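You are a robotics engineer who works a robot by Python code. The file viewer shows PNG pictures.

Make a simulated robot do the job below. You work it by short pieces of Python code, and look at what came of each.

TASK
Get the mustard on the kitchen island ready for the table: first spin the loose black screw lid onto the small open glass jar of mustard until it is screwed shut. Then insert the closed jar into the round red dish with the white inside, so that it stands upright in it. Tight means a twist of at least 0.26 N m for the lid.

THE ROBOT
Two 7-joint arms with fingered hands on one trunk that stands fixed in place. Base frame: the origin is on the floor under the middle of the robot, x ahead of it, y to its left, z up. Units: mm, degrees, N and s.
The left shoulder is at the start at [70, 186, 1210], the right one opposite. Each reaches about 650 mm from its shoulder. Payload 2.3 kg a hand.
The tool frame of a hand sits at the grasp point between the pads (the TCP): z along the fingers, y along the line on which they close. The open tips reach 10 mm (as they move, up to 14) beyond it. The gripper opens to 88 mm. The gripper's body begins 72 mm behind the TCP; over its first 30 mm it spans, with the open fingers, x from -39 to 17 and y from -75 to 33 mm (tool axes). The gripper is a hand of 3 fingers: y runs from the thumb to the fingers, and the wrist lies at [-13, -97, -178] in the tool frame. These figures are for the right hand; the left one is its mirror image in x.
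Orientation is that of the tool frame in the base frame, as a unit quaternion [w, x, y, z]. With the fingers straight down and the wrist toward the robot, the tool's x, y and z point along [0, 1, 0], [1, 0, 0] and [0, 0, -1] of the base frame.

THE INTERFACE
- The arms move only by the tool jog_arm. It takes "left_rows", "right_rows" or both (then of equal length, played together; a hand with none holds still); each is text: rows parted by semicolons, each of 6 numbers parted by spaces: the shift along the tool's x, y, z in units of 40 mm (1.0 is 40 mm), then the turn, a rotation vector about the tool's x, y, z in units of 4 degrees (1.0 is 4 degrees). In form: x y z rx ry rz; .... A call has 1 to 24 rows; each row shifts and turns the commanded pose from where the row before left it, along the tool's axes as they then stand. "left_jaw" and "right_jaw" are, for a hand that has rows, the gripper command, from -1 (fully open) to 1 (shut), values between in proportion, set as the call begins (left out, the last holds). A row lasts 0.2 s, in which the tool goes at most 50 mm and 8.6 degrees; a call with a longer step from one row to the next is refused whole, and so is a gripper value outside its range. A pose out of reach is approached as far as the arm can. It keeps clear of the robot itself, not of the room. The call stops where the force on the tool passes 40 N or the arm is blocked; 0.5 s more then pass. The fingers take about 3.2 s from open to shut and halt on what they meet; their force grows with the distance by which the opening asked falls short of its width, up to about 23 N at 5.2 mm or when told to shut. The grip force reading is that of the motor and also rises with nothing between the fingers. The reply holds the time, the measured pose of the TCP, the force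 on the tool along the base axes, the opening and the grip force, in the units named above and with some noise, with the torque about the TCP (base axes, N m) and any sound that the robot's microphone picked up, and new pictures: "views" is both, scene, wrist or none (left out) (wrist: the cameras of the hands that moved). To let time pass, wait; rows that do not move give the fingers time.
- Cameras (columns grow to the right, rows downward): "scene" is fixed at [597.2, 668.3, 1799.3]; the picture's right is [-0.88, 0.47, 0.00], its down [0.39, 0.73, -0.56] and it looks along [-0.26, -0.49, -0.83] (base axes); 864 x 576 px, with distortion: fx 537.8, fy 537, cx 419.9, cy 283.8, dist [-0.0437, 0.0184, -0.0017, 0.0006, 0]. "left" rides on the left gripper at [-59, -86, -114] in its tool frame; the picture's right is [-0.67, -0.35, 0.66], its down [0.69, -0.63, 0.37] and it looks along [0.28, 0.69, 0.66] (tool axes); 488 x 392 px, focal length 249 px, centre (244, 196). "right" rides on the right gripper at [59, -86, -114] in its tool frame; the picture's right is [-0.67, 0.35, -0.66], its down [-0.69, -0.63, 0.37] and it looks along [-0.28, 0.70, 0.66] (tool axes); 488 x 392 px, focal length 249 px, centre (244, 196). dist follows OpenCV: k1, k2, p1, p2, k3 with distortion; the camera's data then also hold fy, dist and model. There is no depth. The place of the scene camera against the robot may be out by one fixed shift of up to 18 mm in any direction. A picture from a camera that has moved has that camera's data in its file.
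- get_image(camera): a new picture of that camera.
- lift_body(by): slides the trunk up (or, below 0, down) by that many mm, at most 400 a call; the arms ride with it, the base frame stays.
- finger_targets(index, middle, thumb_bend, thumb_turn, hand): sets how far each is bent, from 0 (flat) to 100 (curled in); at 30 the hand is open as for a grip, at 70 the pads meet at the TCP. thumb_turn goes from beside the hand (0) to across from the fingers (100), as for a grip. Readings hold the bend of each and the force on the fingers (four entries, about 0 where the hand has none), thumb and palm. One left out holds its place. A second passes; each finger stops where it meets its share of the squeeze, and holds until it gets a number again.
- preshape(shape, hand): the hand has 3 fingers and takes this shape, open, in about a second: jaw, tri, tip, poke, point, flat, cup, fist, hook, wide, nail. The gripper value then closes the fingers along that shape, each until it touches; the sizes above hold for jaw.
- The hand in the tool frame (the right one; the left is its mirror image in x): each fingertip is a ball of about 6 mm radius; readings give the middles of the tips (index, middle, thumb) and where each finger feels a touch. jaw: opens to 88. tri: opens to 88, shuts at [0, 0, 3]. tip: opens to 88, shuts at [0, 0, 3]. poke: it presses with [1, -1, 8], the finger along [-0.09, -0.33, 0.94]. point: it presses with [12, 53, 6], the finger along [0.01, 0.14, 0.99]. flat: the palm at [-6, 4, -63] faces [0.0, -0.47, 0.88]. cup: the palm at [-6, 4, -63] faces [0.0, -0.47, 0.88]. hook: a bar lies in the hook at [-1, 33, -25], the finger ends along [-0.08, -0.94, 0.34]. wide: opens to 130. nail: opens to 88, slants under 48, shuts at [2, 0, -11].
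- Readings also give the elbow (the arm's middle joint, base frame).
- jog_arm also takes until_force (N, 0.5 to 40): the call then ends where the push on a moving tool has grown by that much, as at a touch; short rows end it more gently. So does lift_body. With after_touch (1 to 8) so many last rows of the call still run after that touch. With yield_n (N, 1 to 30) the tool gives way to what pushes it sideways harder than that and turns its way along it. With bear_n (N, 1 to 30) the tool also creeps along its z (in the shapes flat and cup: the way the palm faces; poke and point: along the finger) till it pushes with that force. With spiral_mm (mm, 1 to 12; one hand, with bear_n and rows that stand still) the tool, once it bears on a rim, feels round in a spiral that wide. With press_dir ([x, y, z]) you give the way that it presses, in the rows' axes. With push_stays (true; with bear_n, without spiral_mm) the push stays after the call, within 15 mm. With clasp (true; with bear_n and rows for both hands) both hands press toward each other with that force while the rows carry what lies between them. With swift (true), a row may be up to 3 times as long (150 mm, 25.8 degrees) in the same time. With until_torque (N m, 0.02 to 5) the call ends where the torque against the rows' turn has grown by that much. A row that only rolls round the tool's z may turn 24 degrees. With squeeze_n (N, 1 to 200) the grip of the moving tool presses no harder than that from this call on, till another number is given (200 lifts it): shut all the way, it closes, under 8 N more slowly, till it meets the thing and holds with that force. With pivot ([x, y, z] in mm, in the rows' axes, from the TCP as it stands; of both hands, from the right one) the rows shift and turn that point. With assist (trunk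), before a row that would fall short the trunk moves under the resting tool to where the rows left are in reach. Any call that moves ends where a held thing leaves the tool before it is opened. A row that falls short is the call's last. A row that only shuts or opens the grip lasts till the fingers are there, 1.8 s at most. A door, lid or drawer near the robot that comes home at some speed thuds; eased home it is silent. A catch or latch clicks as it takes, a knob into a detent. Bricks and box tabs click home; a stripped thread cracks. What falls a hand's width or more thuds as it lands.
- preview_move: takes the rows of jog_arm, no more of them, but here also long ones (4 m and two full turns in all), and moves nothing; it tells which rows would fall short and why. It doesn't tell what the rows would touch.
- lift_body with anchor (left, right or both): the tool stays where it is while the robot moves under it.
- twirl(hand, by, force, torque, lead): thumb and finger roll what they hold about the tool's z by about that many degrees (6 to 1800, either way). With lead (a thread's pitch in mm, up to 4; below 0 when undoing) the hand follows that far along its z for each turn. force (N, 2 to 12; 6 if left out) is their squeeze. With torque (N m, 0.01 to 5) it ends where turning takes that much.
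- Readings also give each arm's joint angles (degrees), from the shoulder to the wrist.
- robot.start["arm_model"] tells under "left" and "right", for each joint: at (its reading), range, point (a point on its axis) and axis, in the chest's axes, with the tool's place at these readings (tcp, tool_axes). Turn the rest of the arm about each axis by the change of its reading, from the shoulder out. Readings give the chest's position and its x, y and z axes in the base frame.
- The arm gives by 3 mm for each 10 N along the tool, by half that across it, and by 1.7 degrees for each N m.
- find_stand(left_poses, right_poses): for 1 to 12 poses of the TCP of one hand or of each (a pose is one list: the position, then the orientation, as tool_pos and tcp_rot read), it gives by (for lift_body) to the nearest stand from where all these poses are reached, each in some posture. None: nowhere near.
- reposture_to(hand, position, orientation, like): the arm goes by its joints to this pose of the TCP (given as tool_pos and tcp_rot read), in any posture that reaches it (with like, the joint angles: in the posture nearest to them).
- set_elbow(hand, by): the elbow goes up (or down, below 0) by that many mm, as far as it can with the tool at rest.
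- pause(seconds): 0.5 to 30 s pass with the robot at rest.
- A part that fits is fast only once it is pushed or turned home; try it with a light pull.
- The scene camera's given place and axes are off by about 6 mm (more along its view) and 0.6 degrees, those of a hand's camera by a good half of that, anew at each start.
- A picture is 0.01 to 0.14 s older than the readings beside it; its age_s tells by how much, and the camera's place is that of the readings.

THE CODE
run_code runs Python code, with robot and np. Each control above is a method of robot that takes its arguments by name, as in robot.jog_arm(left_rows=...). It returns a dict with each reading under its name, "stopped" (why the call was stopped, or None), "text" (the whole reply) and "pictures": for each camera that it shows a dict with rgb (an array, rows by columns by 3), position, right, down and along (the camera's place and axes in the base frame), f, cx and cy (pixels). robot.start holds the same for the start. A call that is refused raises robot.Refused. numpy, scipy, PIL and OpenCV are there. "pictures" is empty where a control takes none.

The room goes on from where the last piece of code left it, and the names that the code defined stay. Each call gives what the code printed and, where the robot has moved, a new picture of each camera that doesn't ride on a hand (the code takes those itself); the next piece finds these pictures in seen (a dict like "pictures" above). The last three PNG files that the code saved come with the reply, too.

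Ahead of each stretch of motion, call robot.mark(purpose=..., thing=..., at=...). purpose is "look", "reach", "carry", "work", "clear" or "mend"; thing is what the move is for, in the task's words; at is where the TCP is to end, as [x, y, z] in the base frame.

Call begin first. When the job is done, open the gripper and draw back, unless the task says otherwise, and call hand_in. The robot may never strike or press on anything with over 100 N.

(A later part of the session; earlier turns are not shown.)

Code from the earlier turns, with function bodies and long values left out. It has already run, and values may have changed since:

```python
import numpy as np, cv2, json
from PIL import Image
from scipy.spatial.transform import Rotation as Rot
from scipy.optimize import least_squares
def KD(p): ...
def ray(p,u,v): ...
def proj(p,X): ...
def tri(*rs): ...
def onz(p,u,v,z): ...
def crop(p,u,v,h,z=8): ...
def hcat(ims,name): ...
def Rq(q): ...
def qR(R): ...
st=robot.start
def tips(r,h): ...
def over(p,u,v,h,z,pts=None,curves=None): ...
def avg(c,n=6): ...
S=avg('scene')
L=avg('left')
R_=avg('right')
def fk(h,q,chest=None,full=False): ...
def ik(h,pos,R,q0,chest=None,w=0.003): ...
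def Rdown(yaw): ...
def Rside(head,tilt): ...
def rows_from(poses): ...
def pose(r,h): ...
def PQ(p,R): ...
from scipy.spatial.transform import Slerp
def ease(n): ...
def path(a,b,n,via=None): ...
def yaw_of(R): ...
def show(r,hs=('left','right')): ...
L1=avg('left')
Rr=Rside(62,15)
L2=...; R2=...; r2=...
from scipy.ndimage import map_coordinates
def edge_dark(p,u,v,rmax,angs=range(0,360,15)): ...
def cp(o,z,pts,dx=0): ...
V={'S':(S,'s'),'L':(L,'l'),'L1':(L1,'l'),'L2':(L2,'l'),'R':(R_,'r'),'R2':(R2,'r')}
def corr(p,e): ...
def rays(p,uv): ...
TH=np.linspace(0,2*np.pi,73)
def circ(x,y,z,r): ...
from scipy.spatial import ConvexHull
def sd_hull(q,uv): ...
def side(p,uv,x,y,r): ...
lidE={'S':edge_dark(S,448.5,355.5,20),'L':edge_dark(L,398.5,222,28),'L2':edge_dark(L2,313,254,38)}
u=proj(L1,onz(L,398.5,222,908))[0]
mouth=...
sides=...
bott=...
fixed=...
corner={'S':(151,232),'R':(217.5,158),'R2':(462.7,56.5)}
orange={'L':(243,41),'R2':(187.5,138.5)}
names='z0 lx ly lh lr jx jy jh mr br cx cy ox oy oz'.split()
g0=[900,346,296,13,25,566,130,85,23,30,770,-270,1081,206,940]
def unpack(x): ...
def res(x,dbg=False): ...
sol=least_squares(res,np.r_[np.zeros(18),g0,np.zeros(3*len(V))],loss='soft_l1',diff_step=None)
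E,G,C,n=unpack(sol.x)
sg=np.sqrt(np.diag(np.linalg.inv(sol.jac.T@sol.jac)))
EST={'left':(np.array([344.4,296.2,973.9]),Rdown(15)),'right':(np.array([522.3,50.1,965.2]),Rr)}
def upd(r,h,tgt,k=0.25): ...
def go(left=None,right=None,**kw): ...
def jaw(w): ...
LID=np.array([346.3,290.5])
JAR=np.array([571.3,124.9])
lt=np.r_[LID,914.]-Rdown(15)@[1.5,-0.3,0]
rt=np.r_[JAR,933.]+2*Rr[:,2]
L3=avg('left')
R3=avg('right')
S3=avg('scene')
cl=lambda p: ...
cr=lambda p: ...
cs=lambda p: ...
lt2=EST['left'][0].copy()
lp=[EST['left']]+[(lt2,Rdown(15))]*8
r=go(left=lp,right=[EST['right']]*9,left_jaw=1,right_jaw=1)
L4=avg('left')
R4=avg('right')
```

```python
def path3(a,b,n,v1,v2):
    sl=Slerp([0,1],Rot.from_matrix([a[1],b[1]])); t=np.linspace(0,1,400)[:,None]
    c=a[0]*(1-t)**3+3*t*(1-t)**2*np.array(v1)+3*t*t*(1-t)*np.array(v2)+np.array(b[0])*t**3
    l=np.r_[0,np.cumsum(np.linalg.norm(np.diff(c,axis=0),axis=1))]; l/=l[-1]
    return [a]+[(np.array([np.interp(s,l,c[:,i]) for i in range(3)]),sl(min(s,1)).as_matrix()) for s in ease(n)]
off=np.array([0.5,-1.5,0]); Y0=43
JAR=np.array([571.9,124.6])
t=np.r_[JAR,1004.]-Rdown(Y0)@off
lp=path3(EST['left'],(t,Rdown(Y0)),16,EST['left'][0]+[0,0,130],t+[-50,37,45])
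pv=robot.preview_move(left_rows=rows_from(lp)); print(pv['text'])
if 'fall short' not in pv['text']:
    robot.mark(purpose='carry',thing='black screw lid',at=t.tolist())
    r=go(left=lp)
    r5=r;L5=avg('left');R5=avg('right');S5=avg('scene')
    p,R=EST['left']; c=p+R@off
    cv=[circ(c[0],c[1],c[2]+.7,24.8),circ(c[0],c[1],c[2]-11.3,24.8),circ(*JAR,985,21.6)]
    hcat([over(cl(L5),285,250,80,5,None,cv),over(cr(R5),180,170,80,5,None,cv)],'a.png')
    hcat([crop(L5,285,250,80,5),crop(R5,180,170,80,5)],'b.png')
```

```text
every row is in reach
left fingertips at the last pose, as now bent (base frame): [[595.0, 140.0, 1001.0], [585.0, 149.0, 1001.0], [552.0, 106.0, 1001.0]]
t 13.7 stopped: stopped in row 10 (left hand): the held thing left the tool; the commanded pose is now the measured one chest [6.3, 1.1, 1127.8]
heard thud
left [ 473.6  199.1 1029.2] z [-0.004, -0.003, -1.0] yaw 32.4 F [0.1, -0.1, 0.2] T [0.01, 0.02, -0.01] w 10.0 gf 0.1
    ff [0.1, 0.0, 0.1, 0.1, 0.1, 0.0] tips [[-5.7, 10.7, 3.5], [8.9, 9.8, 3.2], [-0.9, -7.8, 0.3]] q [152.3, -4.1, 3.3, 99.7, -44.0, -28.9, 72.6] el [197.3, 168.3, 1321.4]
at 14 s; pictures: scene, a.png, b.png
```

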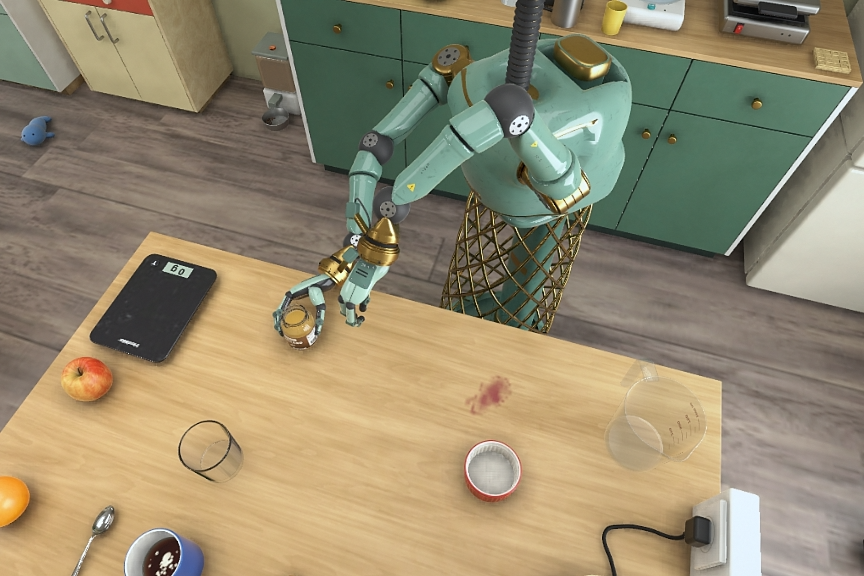

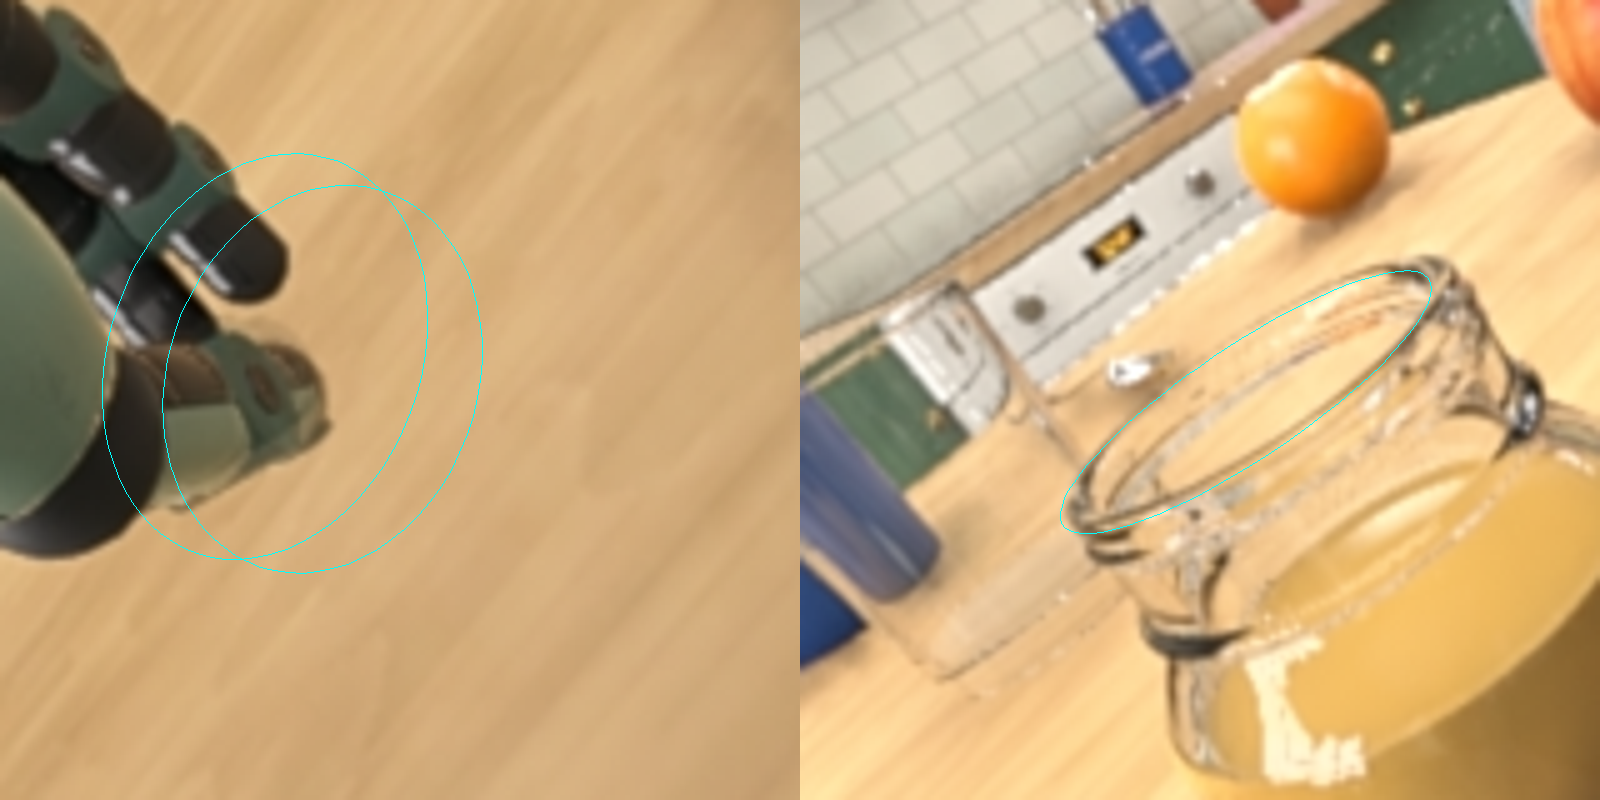

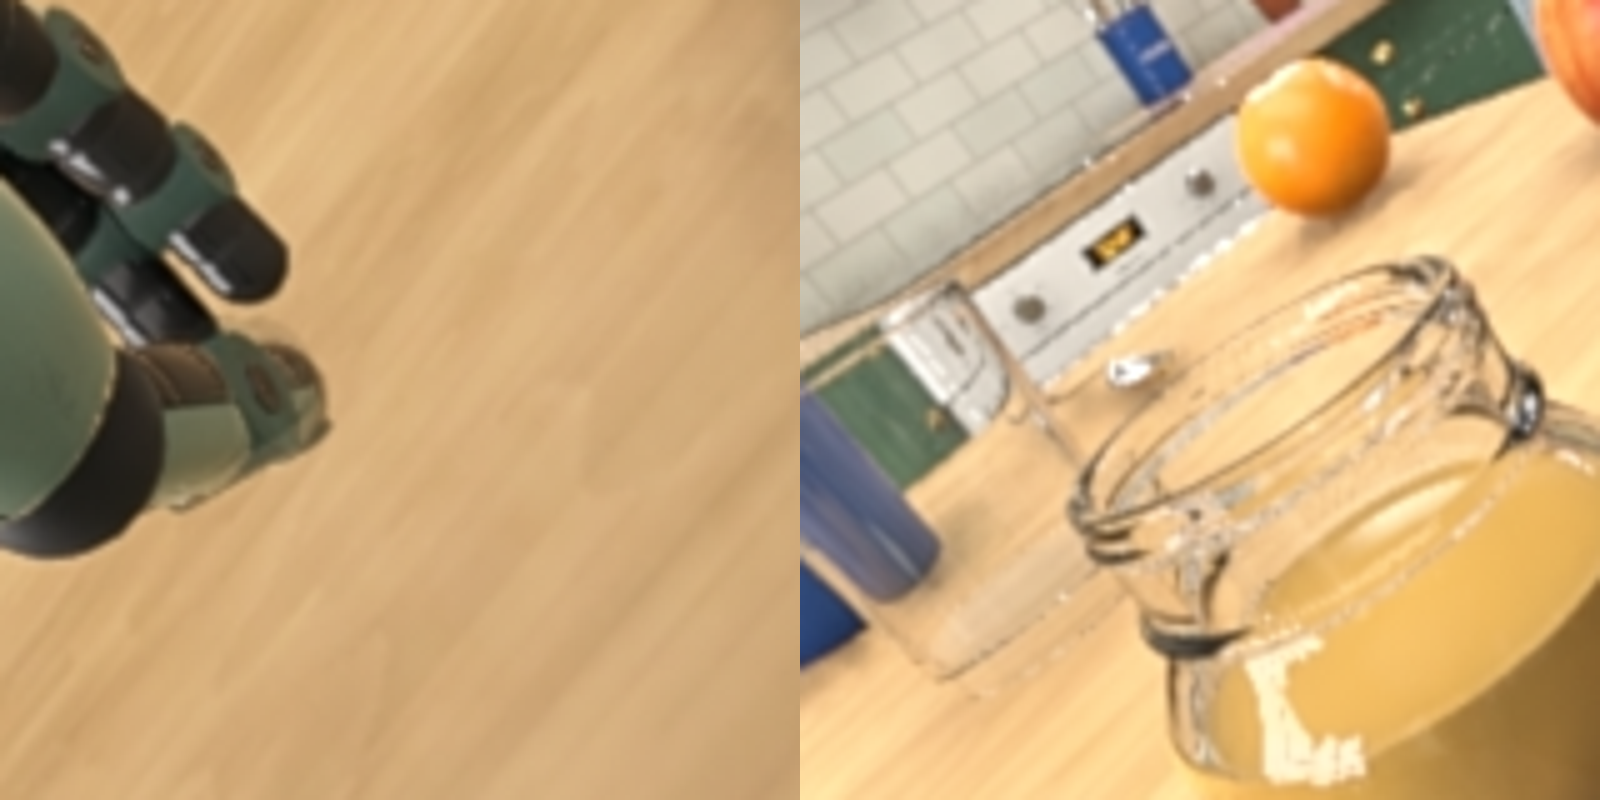

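```python
print(r['text'])
S6=avg('scene');L6=avg('left');R6=avg('right')
Image.fromarray(S6['rgb']).resize((1728,1152),Image.LANCZOS).save('a.png')
hcat([Image.fromarray(x['rgb']).resize((976,784),Image.LANCZOS) for x in (L6,R6)],'b.png')
d=np.abs(S6['rgb'].astype(int)-S['rgb']).max(2)
Image.fromarray(np.clip(d*4,0,255).astype(np.uint8)).resize((1728,1152)).save('c.png')
```

```text
time_s: 13.7
left_tool_pos: [473.6, 199.1, 1029.2]
left_tcp_rot: [-0.001, 0.482, 0.876, -0.002]
left_contact_force: [0.1, -0.1, 0.2]
left_wrist_torque: [0.01, 0.02, -0.01]
left_grip_width: 10.0
left_grip_force: 0.1
left_shape: jaw
left_bend: [66.0, 67.0, 66.0, 100.0]
left_finger forces: [0.1, 0.0, 0.1, 0.1, 0.1, 0.0]
left_fingertips: [[-5.7, 10.7, 3.5], [8.9, 9.8, 3.2], [-0.9, -7.8, 0.3]]
left_joint angles: [152.3, -4.1, 3.3, 99.7, -44.0, -28.9, 72.6]
left_elbow: [197.3, 168.3, 1321.4]
right_tool_pos: [572.1, 127.1, 933.3]
right_tcp_rot: [-0.313, 0.68, 0.409, 0.521]
right_contact_force: [0.0, 1.2, 0.8]
right_wrist_torque: [-0.02, -0.03, 0.04]
right_grip_width: 47.1
right_grip_force: 23.1
right_shape: jaw
right_bend: [46.0, 45.0, 54.0, 100.0]
right_finger forces: [14.1, 8.2, 0.0, 0.0, 23.1, 0.0]
right_fingertips: [[4.7, 32.5, 2.9], [-9.5, 34.1, 3.1], [-0.9, -30.9, 2.9]]
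right_touch: [[4.6, 30.3, -0.2], [-10.4, 29.9, 2.7], [-0.4, -27.5, -0.3]]
right_joint angles: [67.6, -5.4, 82.2, 49.7, -20.3, 34.4, 6.2]
right_elbow: [277.2, -141.7, 1040.9]
left joints allow a turn about the tool's z of: [120.0, -80.0]
trunk travel left (down, up): [-687.0, 153.0]
chest position: [6.3, 1.1, 1127.8]
chest axes: [[1.0, 0.0, -0.0055], [0.0, 1.0, -0.001], [0.0055, 0.001, 1.0]]
heard: thud
stopped in row 10 (left hand): the held thing left the tool; the commanded pose is now the measured one
at 14 s; pictures: a.png, b.png, c.png
```

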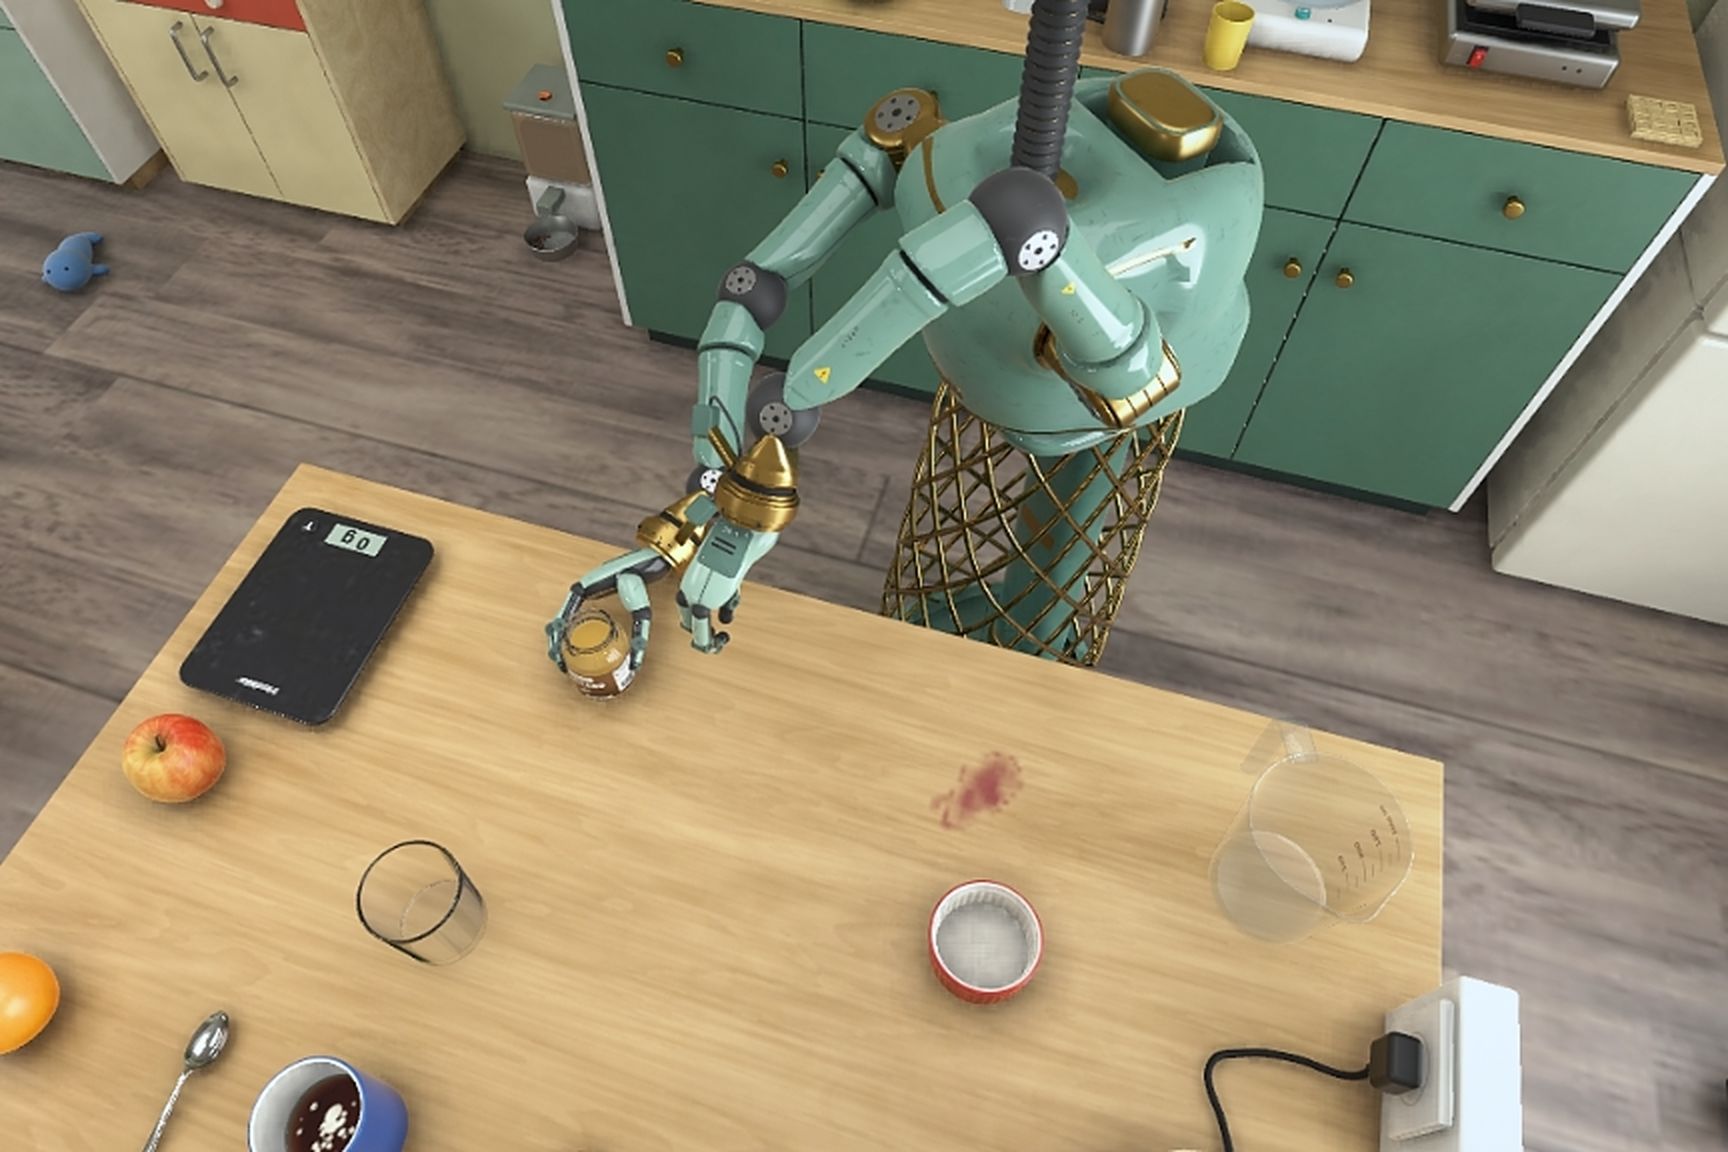

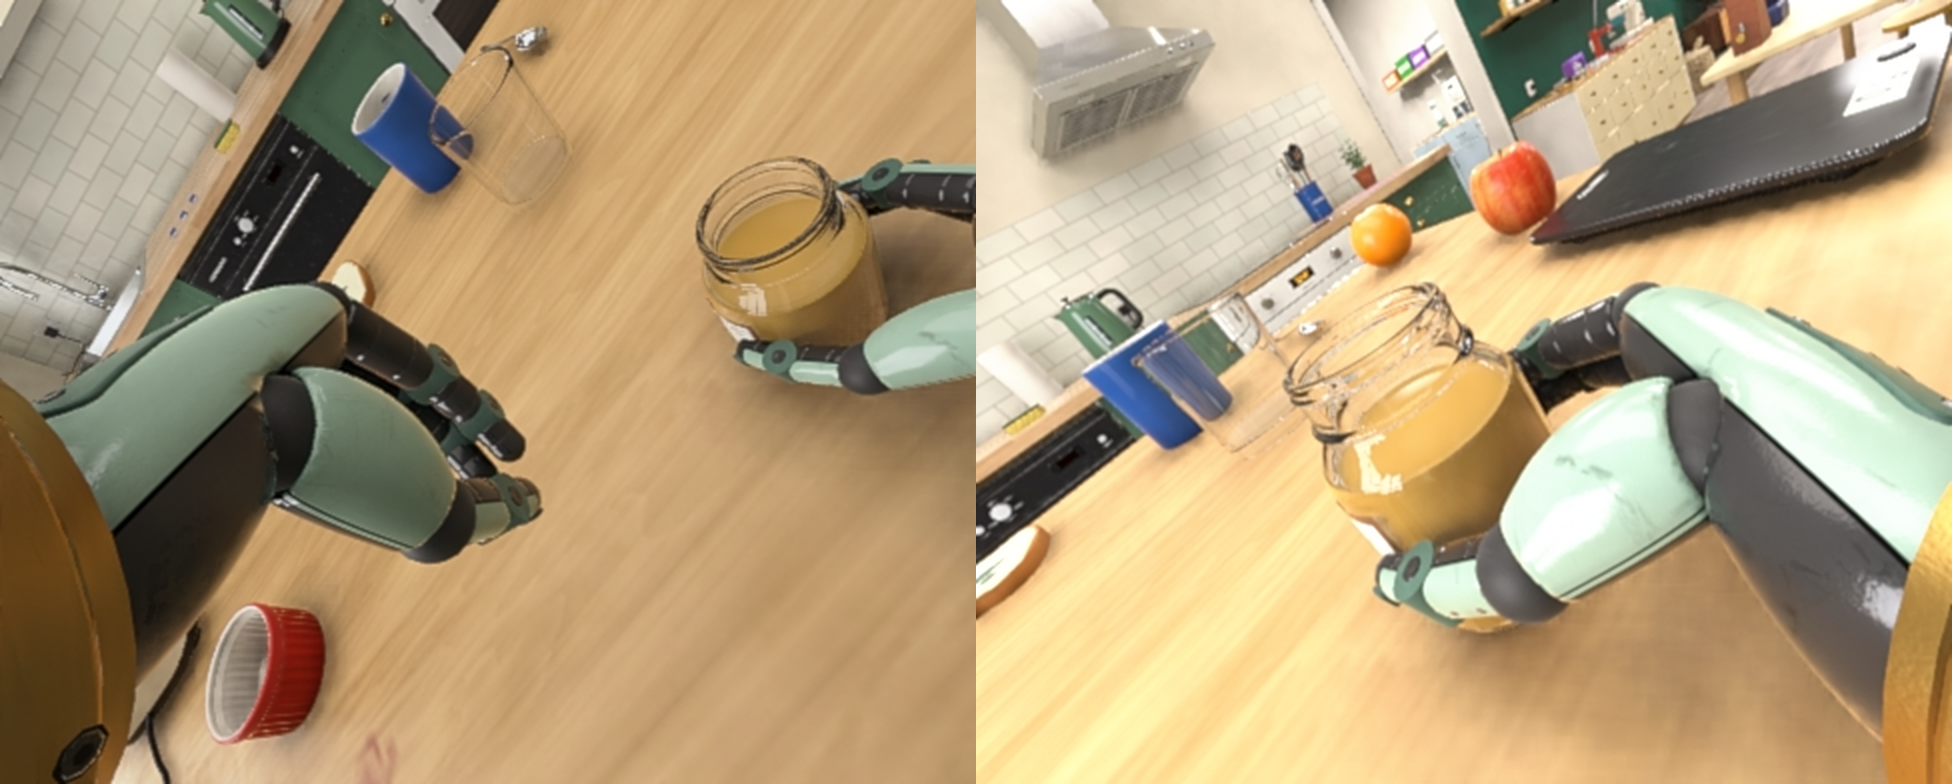

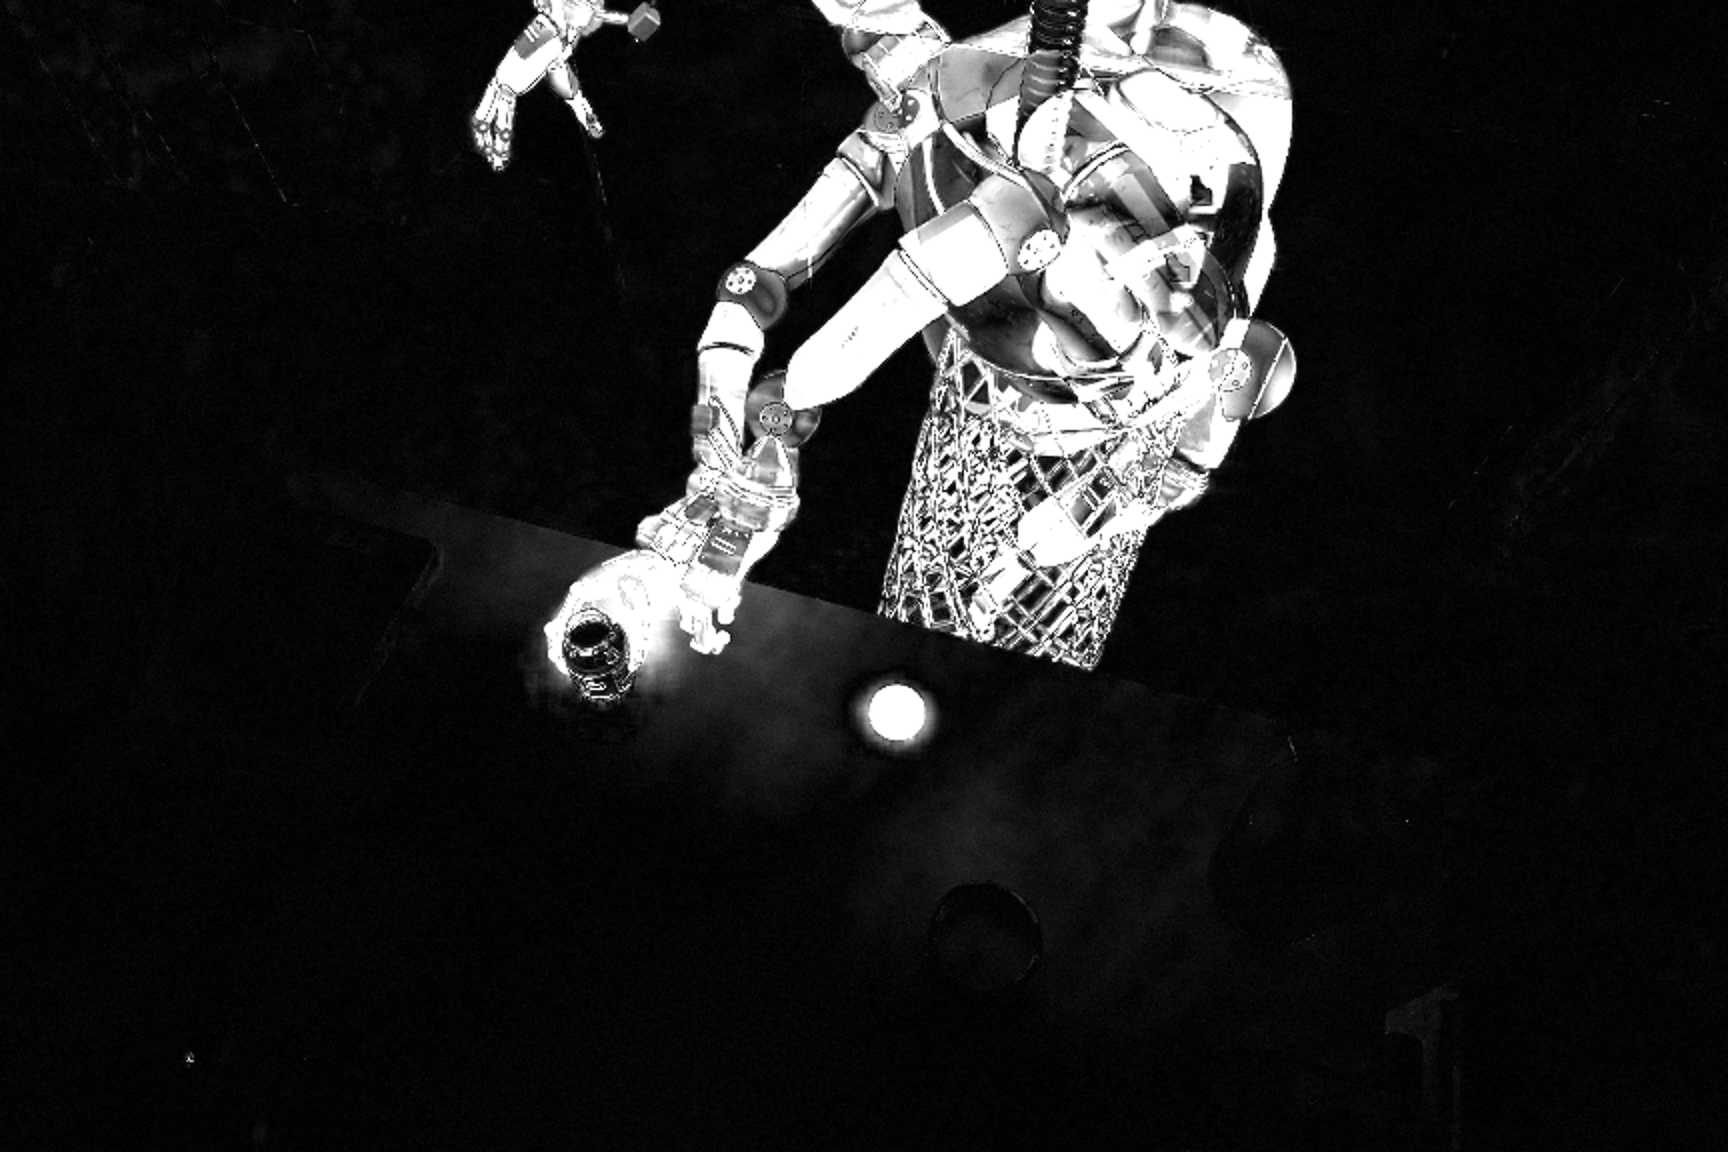

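```python
g=robot.get_image(camera='scene'); print(g['text'], g.get('time_s'))
S6=avg('scene',10)
hcat([crop(S6,345,295,50,8),crop(S3,345,295,50,8)],'a.png')
hcat([crop(S6,505,270,75,6),crop(S3,505,270,75,6)],'b.png')
for uv in [(151,232),(300,271),(440,307),(560,338),(722,381)]: print(uv,onz(cs(S),*uv,900),onz(cs(S),*uv,0))
for uv in [(0,245),(110,238),(111,241),(130,230)]: print(uv,onz(cr(R_),*uv,0))
Image.fromarray(np.clip((R_['rgb'][100:300,:260]/255.)**.6*255,0,255).astype(np.uint8)).resize((1300,1000),Image.BICUBIC).save('c.png')
```

```text
taken None
(151, 232) [ 774.6  -279.49  900.  ] [  950.91 -1219.56    -0.  ]
(300, 271) [520.09 -25.36 900.  ] [ 442.42 -711.85   -0.  ]
(440, 307) [306.7  186.49 900.  ] [  16.09 -288.59    0.  ]
(560, 338) [138.85 354.17 900.  ] [-319.25   46.42    0.  ]
(722, 381) [-69.92 566.9  900.  ] [-736.34  471.43    0.  ]
(0, 245) [548.1    9.18   0.  ]
(110, 238) [ 814.82 -260.78    0.  ]
(111, 241) [ 806.65 -273.87    0.  ]
(130, 230) [ 906.97 -304.11    0.  ]
at 14 s; pictures: a.png, b.png, c.png
```

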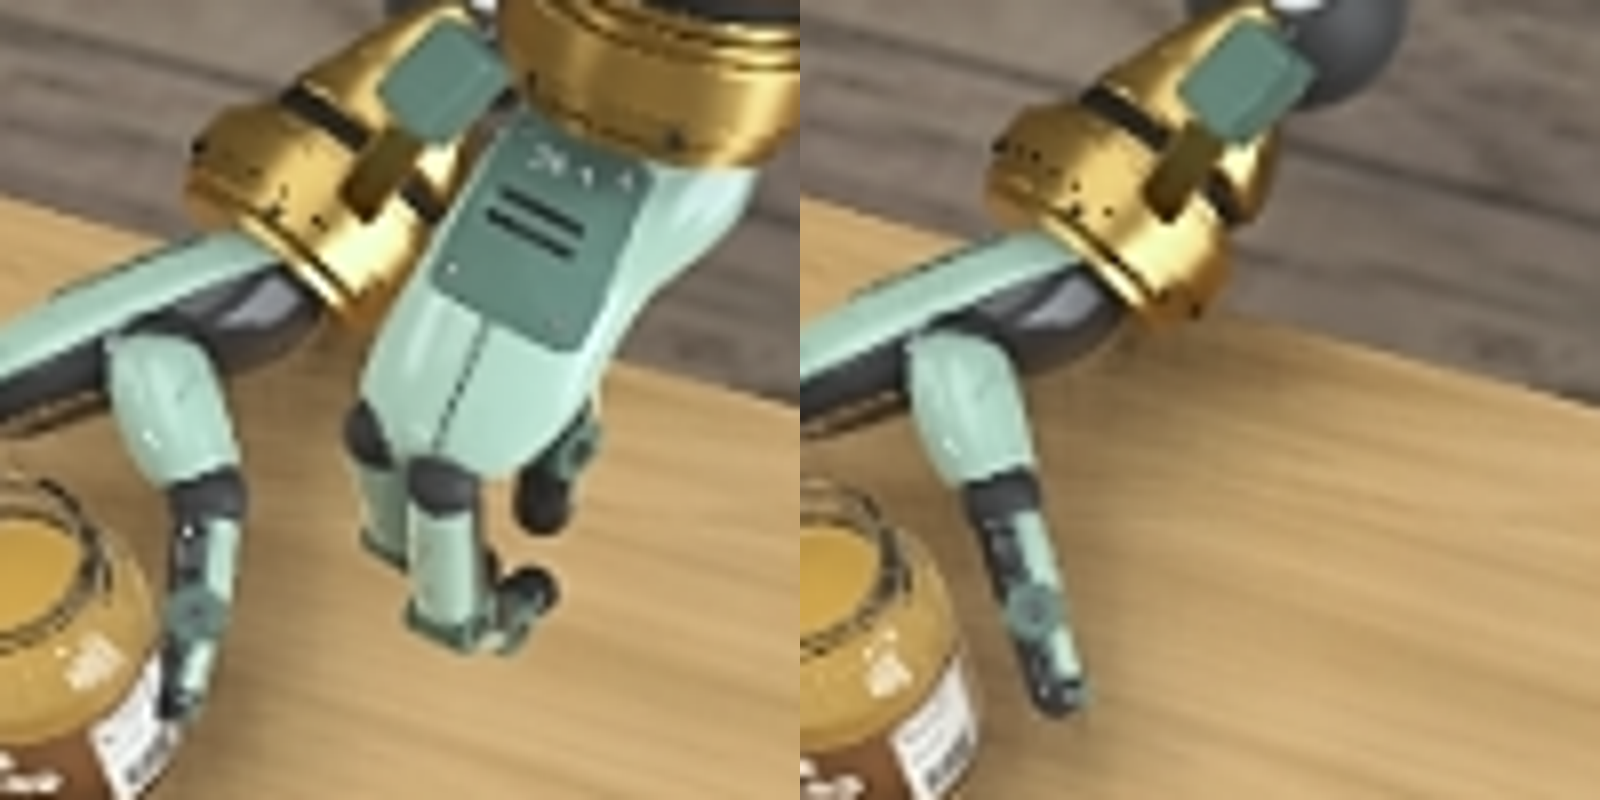

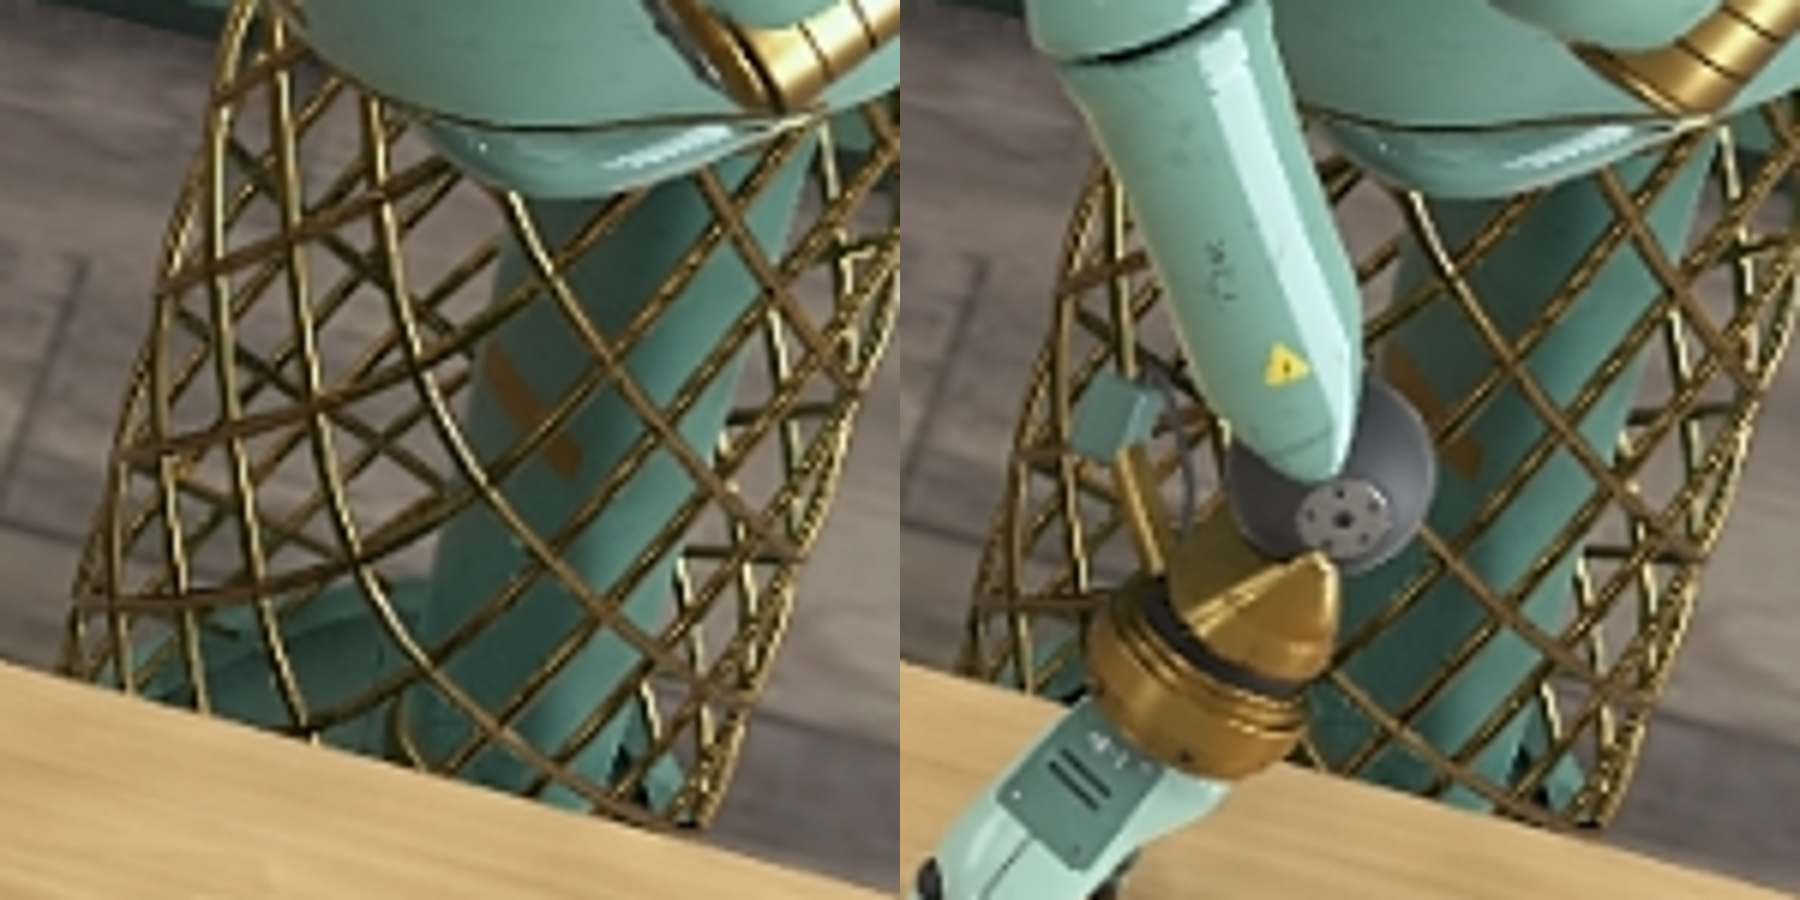

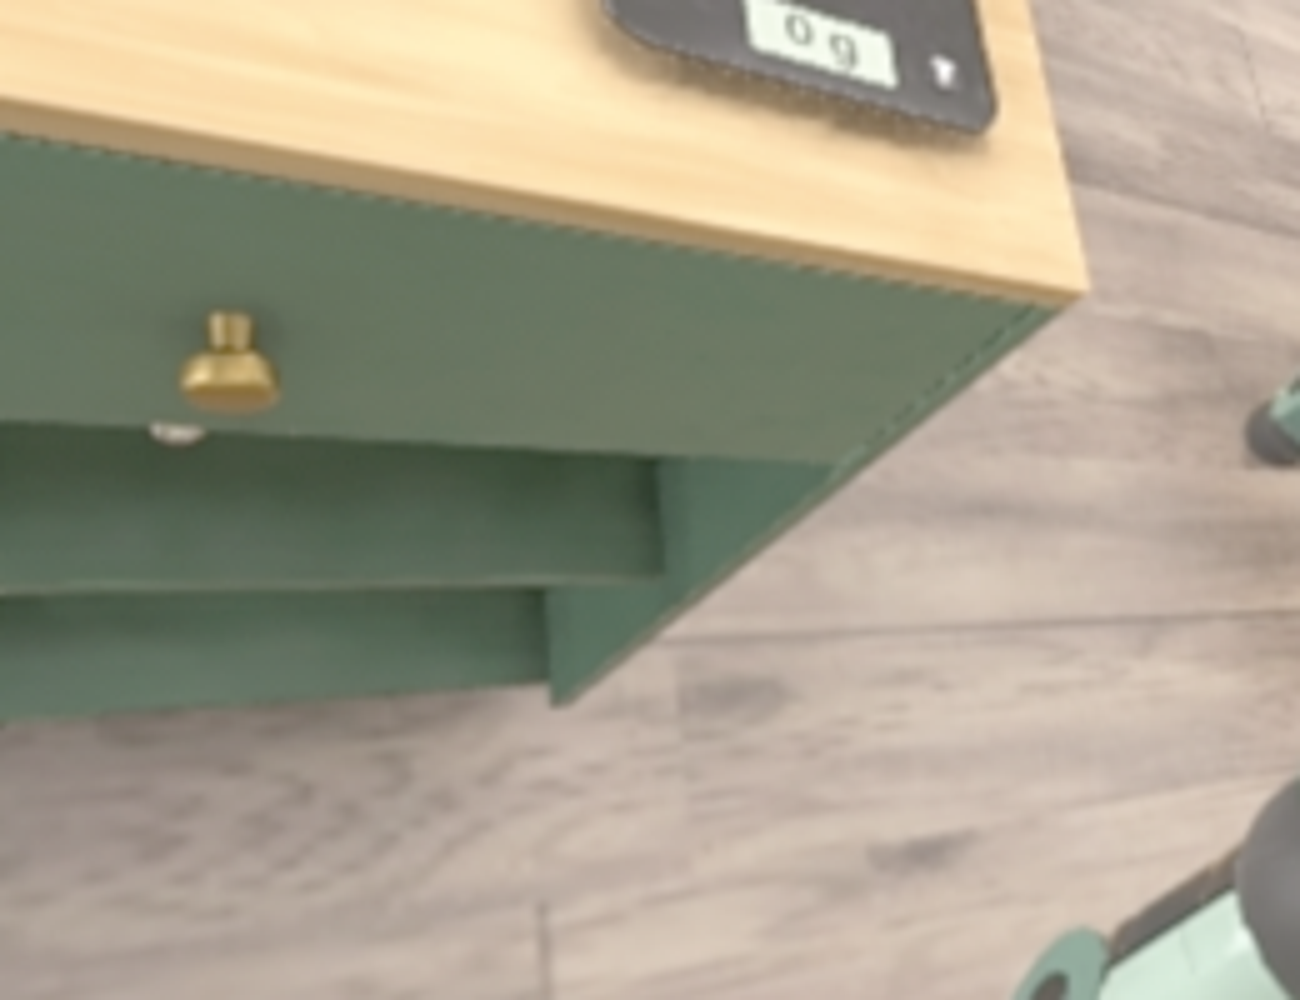

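```python
robot.mark(purpose='mend',thing='black screw lid (dropped): let go of the jar and look at the floor',at=[370,-130,1000])
r=go(right=[EST['right']]*5,right_jaw=-1)
a=EST['right']; b=(a[0]-80*Rr[:,2],Rr)
Rl=Rot.from_euler('y',8,degrees=True).as_matrix()@Rdown(15)
rp=path(a,b,5)+path(b,(np.array([370,-130,1000.]),Rl),15)[1:]
pv=robot.preview_move(right_rows=rows_from(rp)); print(pv['text'])
if 'fall short' not in pv['text'] and r['right_grip_width']>75:
    r=go(right=rp)
    R7=avg('right')
    Image.fromarray(R7['rgb']).resize((1464,1176),Image.LANCZOS).save('a.png')
```

```text
t 16.1 stopped: None chest [6.3, 1.4, 1127.7]
heard thud, thud
right [572.  127.3 933.1] z [0.453, 0.853, -0.261] yaw -28.0 F [-0.4, -0.1, -0.9] T [0.02, 0.0, 0.01] w 87.9 gf 0.1
    ff [0.0, 0.1, 0.0, 0.0, 0.0, 0.1] tips [[4.6, 49.1, 1.7], [-8.4, 50.3, 4.0], [-0.4, -50.5, 1.4]] q [67.5, -5.4, 82.2, 49.7, -20.3, 34.4, 6.2] el [277.2, -141.7, 1040.9]
every row is in reach
right fingertips at the last pose, as now bent (base frame): [[415.0, -112.0, 991.0], [419.0, -125.0, 989.0], [321.0, -143.0, 1005.0]]
t 20.6 stopped: None chest [6.0, 0.6, 1129.7]
right [ 367.9 -131.   999.8] z [-0.135, -0.002, -0.991] yaw 14.8 F [1.1, 0.9, -0.1] T [-0.01, -0.02, 0.03] w 87.8 gf 0.0
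    ff [0.1, 0.0, 0.1, 0.1, 0.0, 0.0] tips [[4.6, 49.1, 1.7], [-8.4, 50.3, 4.0], [-0.4, -50.5, 1.4]] q [165.1, -9.0, 0.1, 127.7, 64.1, -16.7, -68.4] el [152.7, -152.0, 1342.3]
at 21 s; pictures: scene, a.png
```

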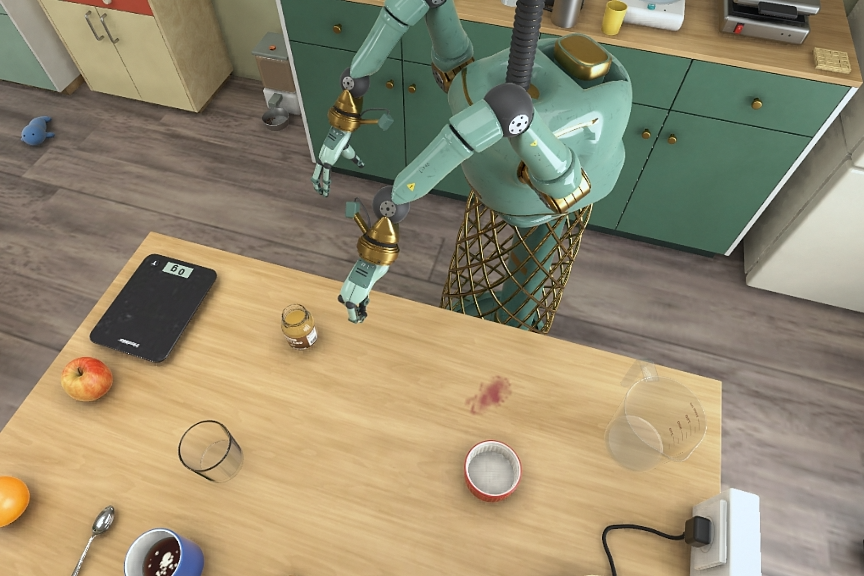

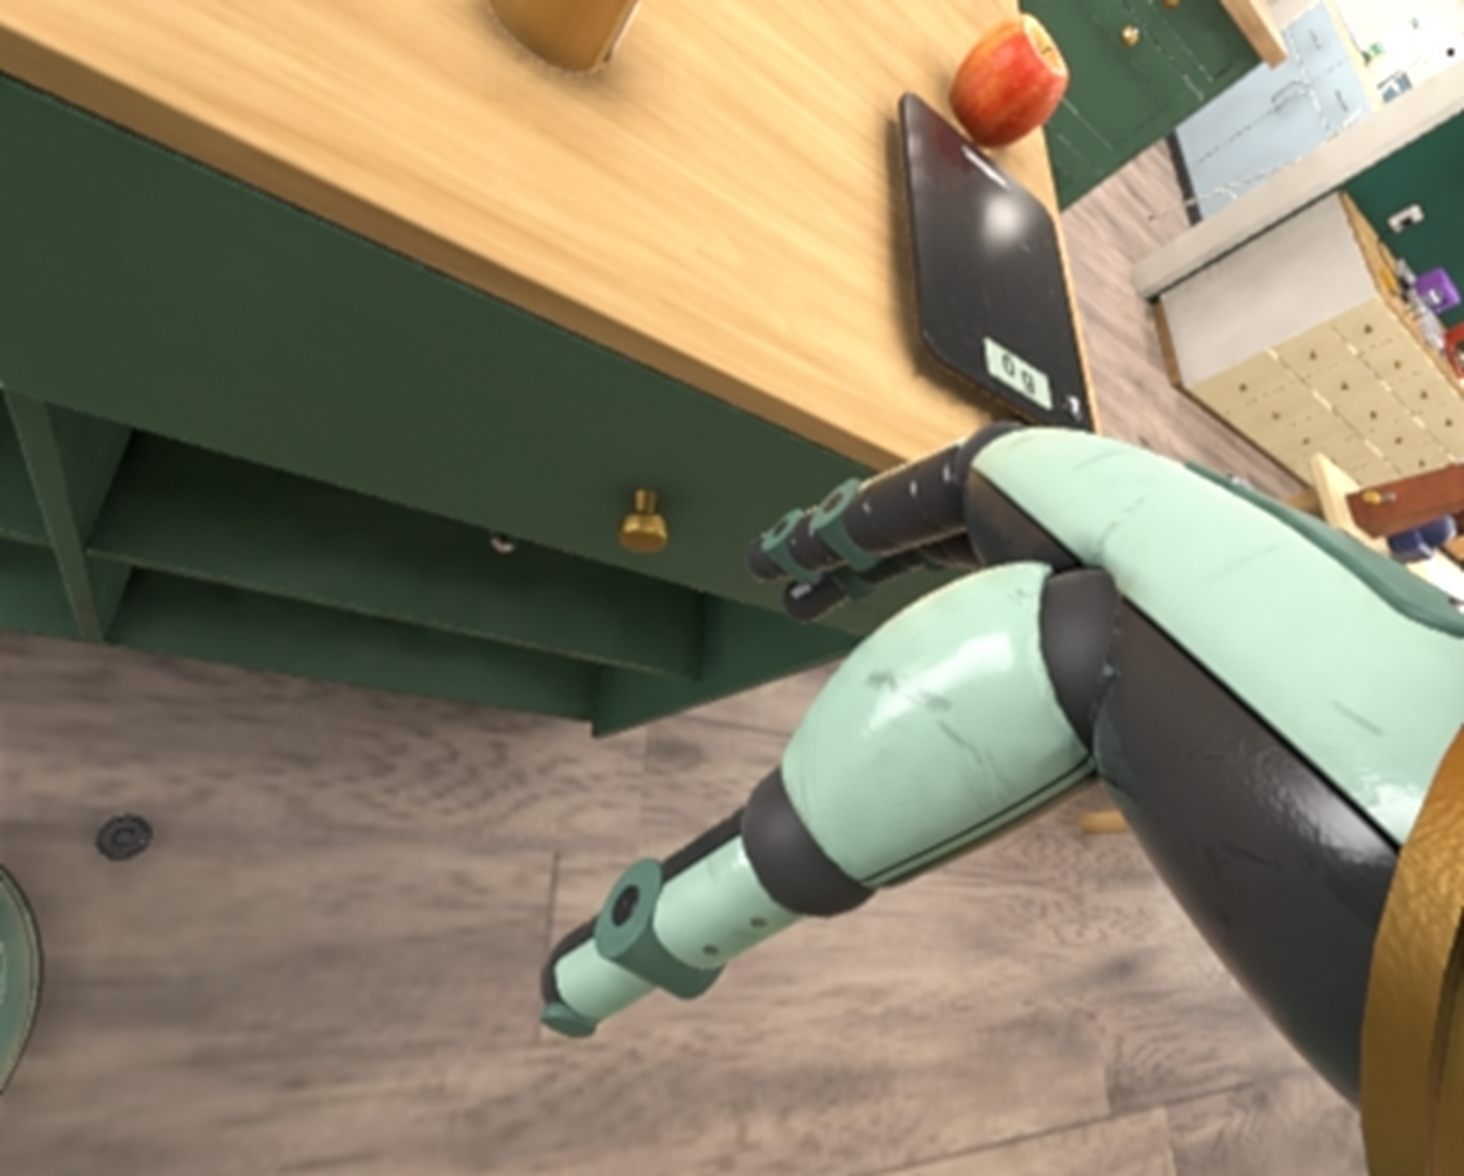

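```python
r7=r; R7=avg('right',10); c7=cr(R7)
FL=onz(c7,124/3,836/3,10); print('lid',FL)
for uv in [(0,868),(25,905),(41,970),(30,1040),(0,1092)]: print('base',onz(c7,uv[0]/3,uv[1]/3,0),onz(c7,uv[0]/3,uv[1]/3,60))
for uv in [(0,632),(100,642),(595,738),(590,722)]: print('island foot',onz(c7,uv[0]/3,uv[1]/3,0))
print('knob',tri(ray(c7,643/3,540/3),ray(cr(R_),46,180)))
print('white',tri(ray(c7,502/3,545/3),ray(cr(R_),35.5,187)))
hcat([Image.fromarray(np.clip(np.array(crop(R7,41,279,16,24))*1.8,0,255).astype(np.uint8)),crop(L,398,222,26,14)],'a.png')
for y in (-60,-30,0,20,40,60,80,100,120):
    print(y,robot.find_stand(right_poses=[PQ([FL[0],FL[1],10],Rdown(y))])['text'],'| left',robot.find_stand(left_poses=[PQ([FL[0],FL[1],10],Rdown(-y))])['text'])
print(r['text'])
```

```text
lid [284.55 -28.43  10.  ]
base [191.44  11.9    0.  ] [196.49   6.07  60.  ]
base [188.02 -34.33   0.  ] [193.26 -37.7   60.  ]
base [166.28 -99.76   0.  ] [172.67 -99.62  60.  ]
base [ 128.42 -151.79    0.  ] [ 136.84 -148.87   60.  ]
base [  90.75 -175.79    0.  ] [ 101.19 -171.59   60.  ]
island foot [312.14 236.9    0.  ]
island foot [378.33 180.26   0.  ]
island foot [ 815.55 -294.37    0.  ]
island foot [ 824.75 -268.93    0.  ]
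knob (array([538.9 , -88.86, 782.68]), [0.2, 0.2])
white (array([619.52, -14.91, 493.15]), [0.5, 0.5])
-60 by: None | left by: None
-30 by: None | left by: None
0 by: None | left by: None
20 by: None | left by: None
40 by: None | left by: None
60 by: None | left by: None
80 by: -600.0 | left by: None
100 by: None | left by: None
120 by: None | left by: None
time_s: 20.6
left_tool_pos: [472.6, 199.0, 1030.2]
left_tcp_rot: [-0.001, 0.482, 0.876, -0.002]
left_contact_force: [1.2, 0.9, 0.3]
left_wrist_torque: [-0.01, 0.0, -0.01]
left_grip_width: 0.1
left_grip_force: 3.3
left_shape: jaw
left_bend: [70.0, 71.0, 68.0, 100.0]
left_finger forces: [0.0, 0.0, 0.0, 0.0, 0.1, 0.0]
left_fingertips: [[-6.2, 1.9, 3.0], [8.5, 1.9, 1.6], [0.7, -4.0, 0.6]]
left_joint angles: [151.9, -4.2, 3.1, 99.4, -43.4, -28.6, 72.2]
left_elbow: [201.2, 168.7, 1318.2]
right_tool_pos: [367.9, -131.0, 999.8]
right_tcp_rot: [-0.053, 0.61, 0.79, -0.042]
right_contact_force: [1.1, 0.9, -0.1]
right_wrist_torque: [-0.01, -0.02, 0.03]
right_grip_width: 87.8
right_grip_force: 0.0
right_shape: jaw
right_bend: [30.0, 30.0, 30.0, 97.0]
right_finger forces: [0.1, 0.0, 0.1, 0.1, 0.0, 0.0]
right_fingertips: [[4.6, 49.1, 1.7], [-8.4, 50.3, 4.0], [-0.4, -50.5, 1.4]]
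right_joint angles: [165.1, -9.0, 0.1, 127.7, 64.1, -16.7, -68.4]
right_elbow: [152.7, -152.0, 1342.3]
right joints allow a turn about the tool's z of: [10.0, -170.0]
trunk travel left (down, up): [-687.0, 153.0]
chest position: [6.0, 0.6, 1129.7]
chest axes: [[1.0, 0.0, -0.0042], [0.0, 1.0, -0.0002], [0.0042, 0.0002, 1.0]]
at 21 s; pictures: scene, a.png
```

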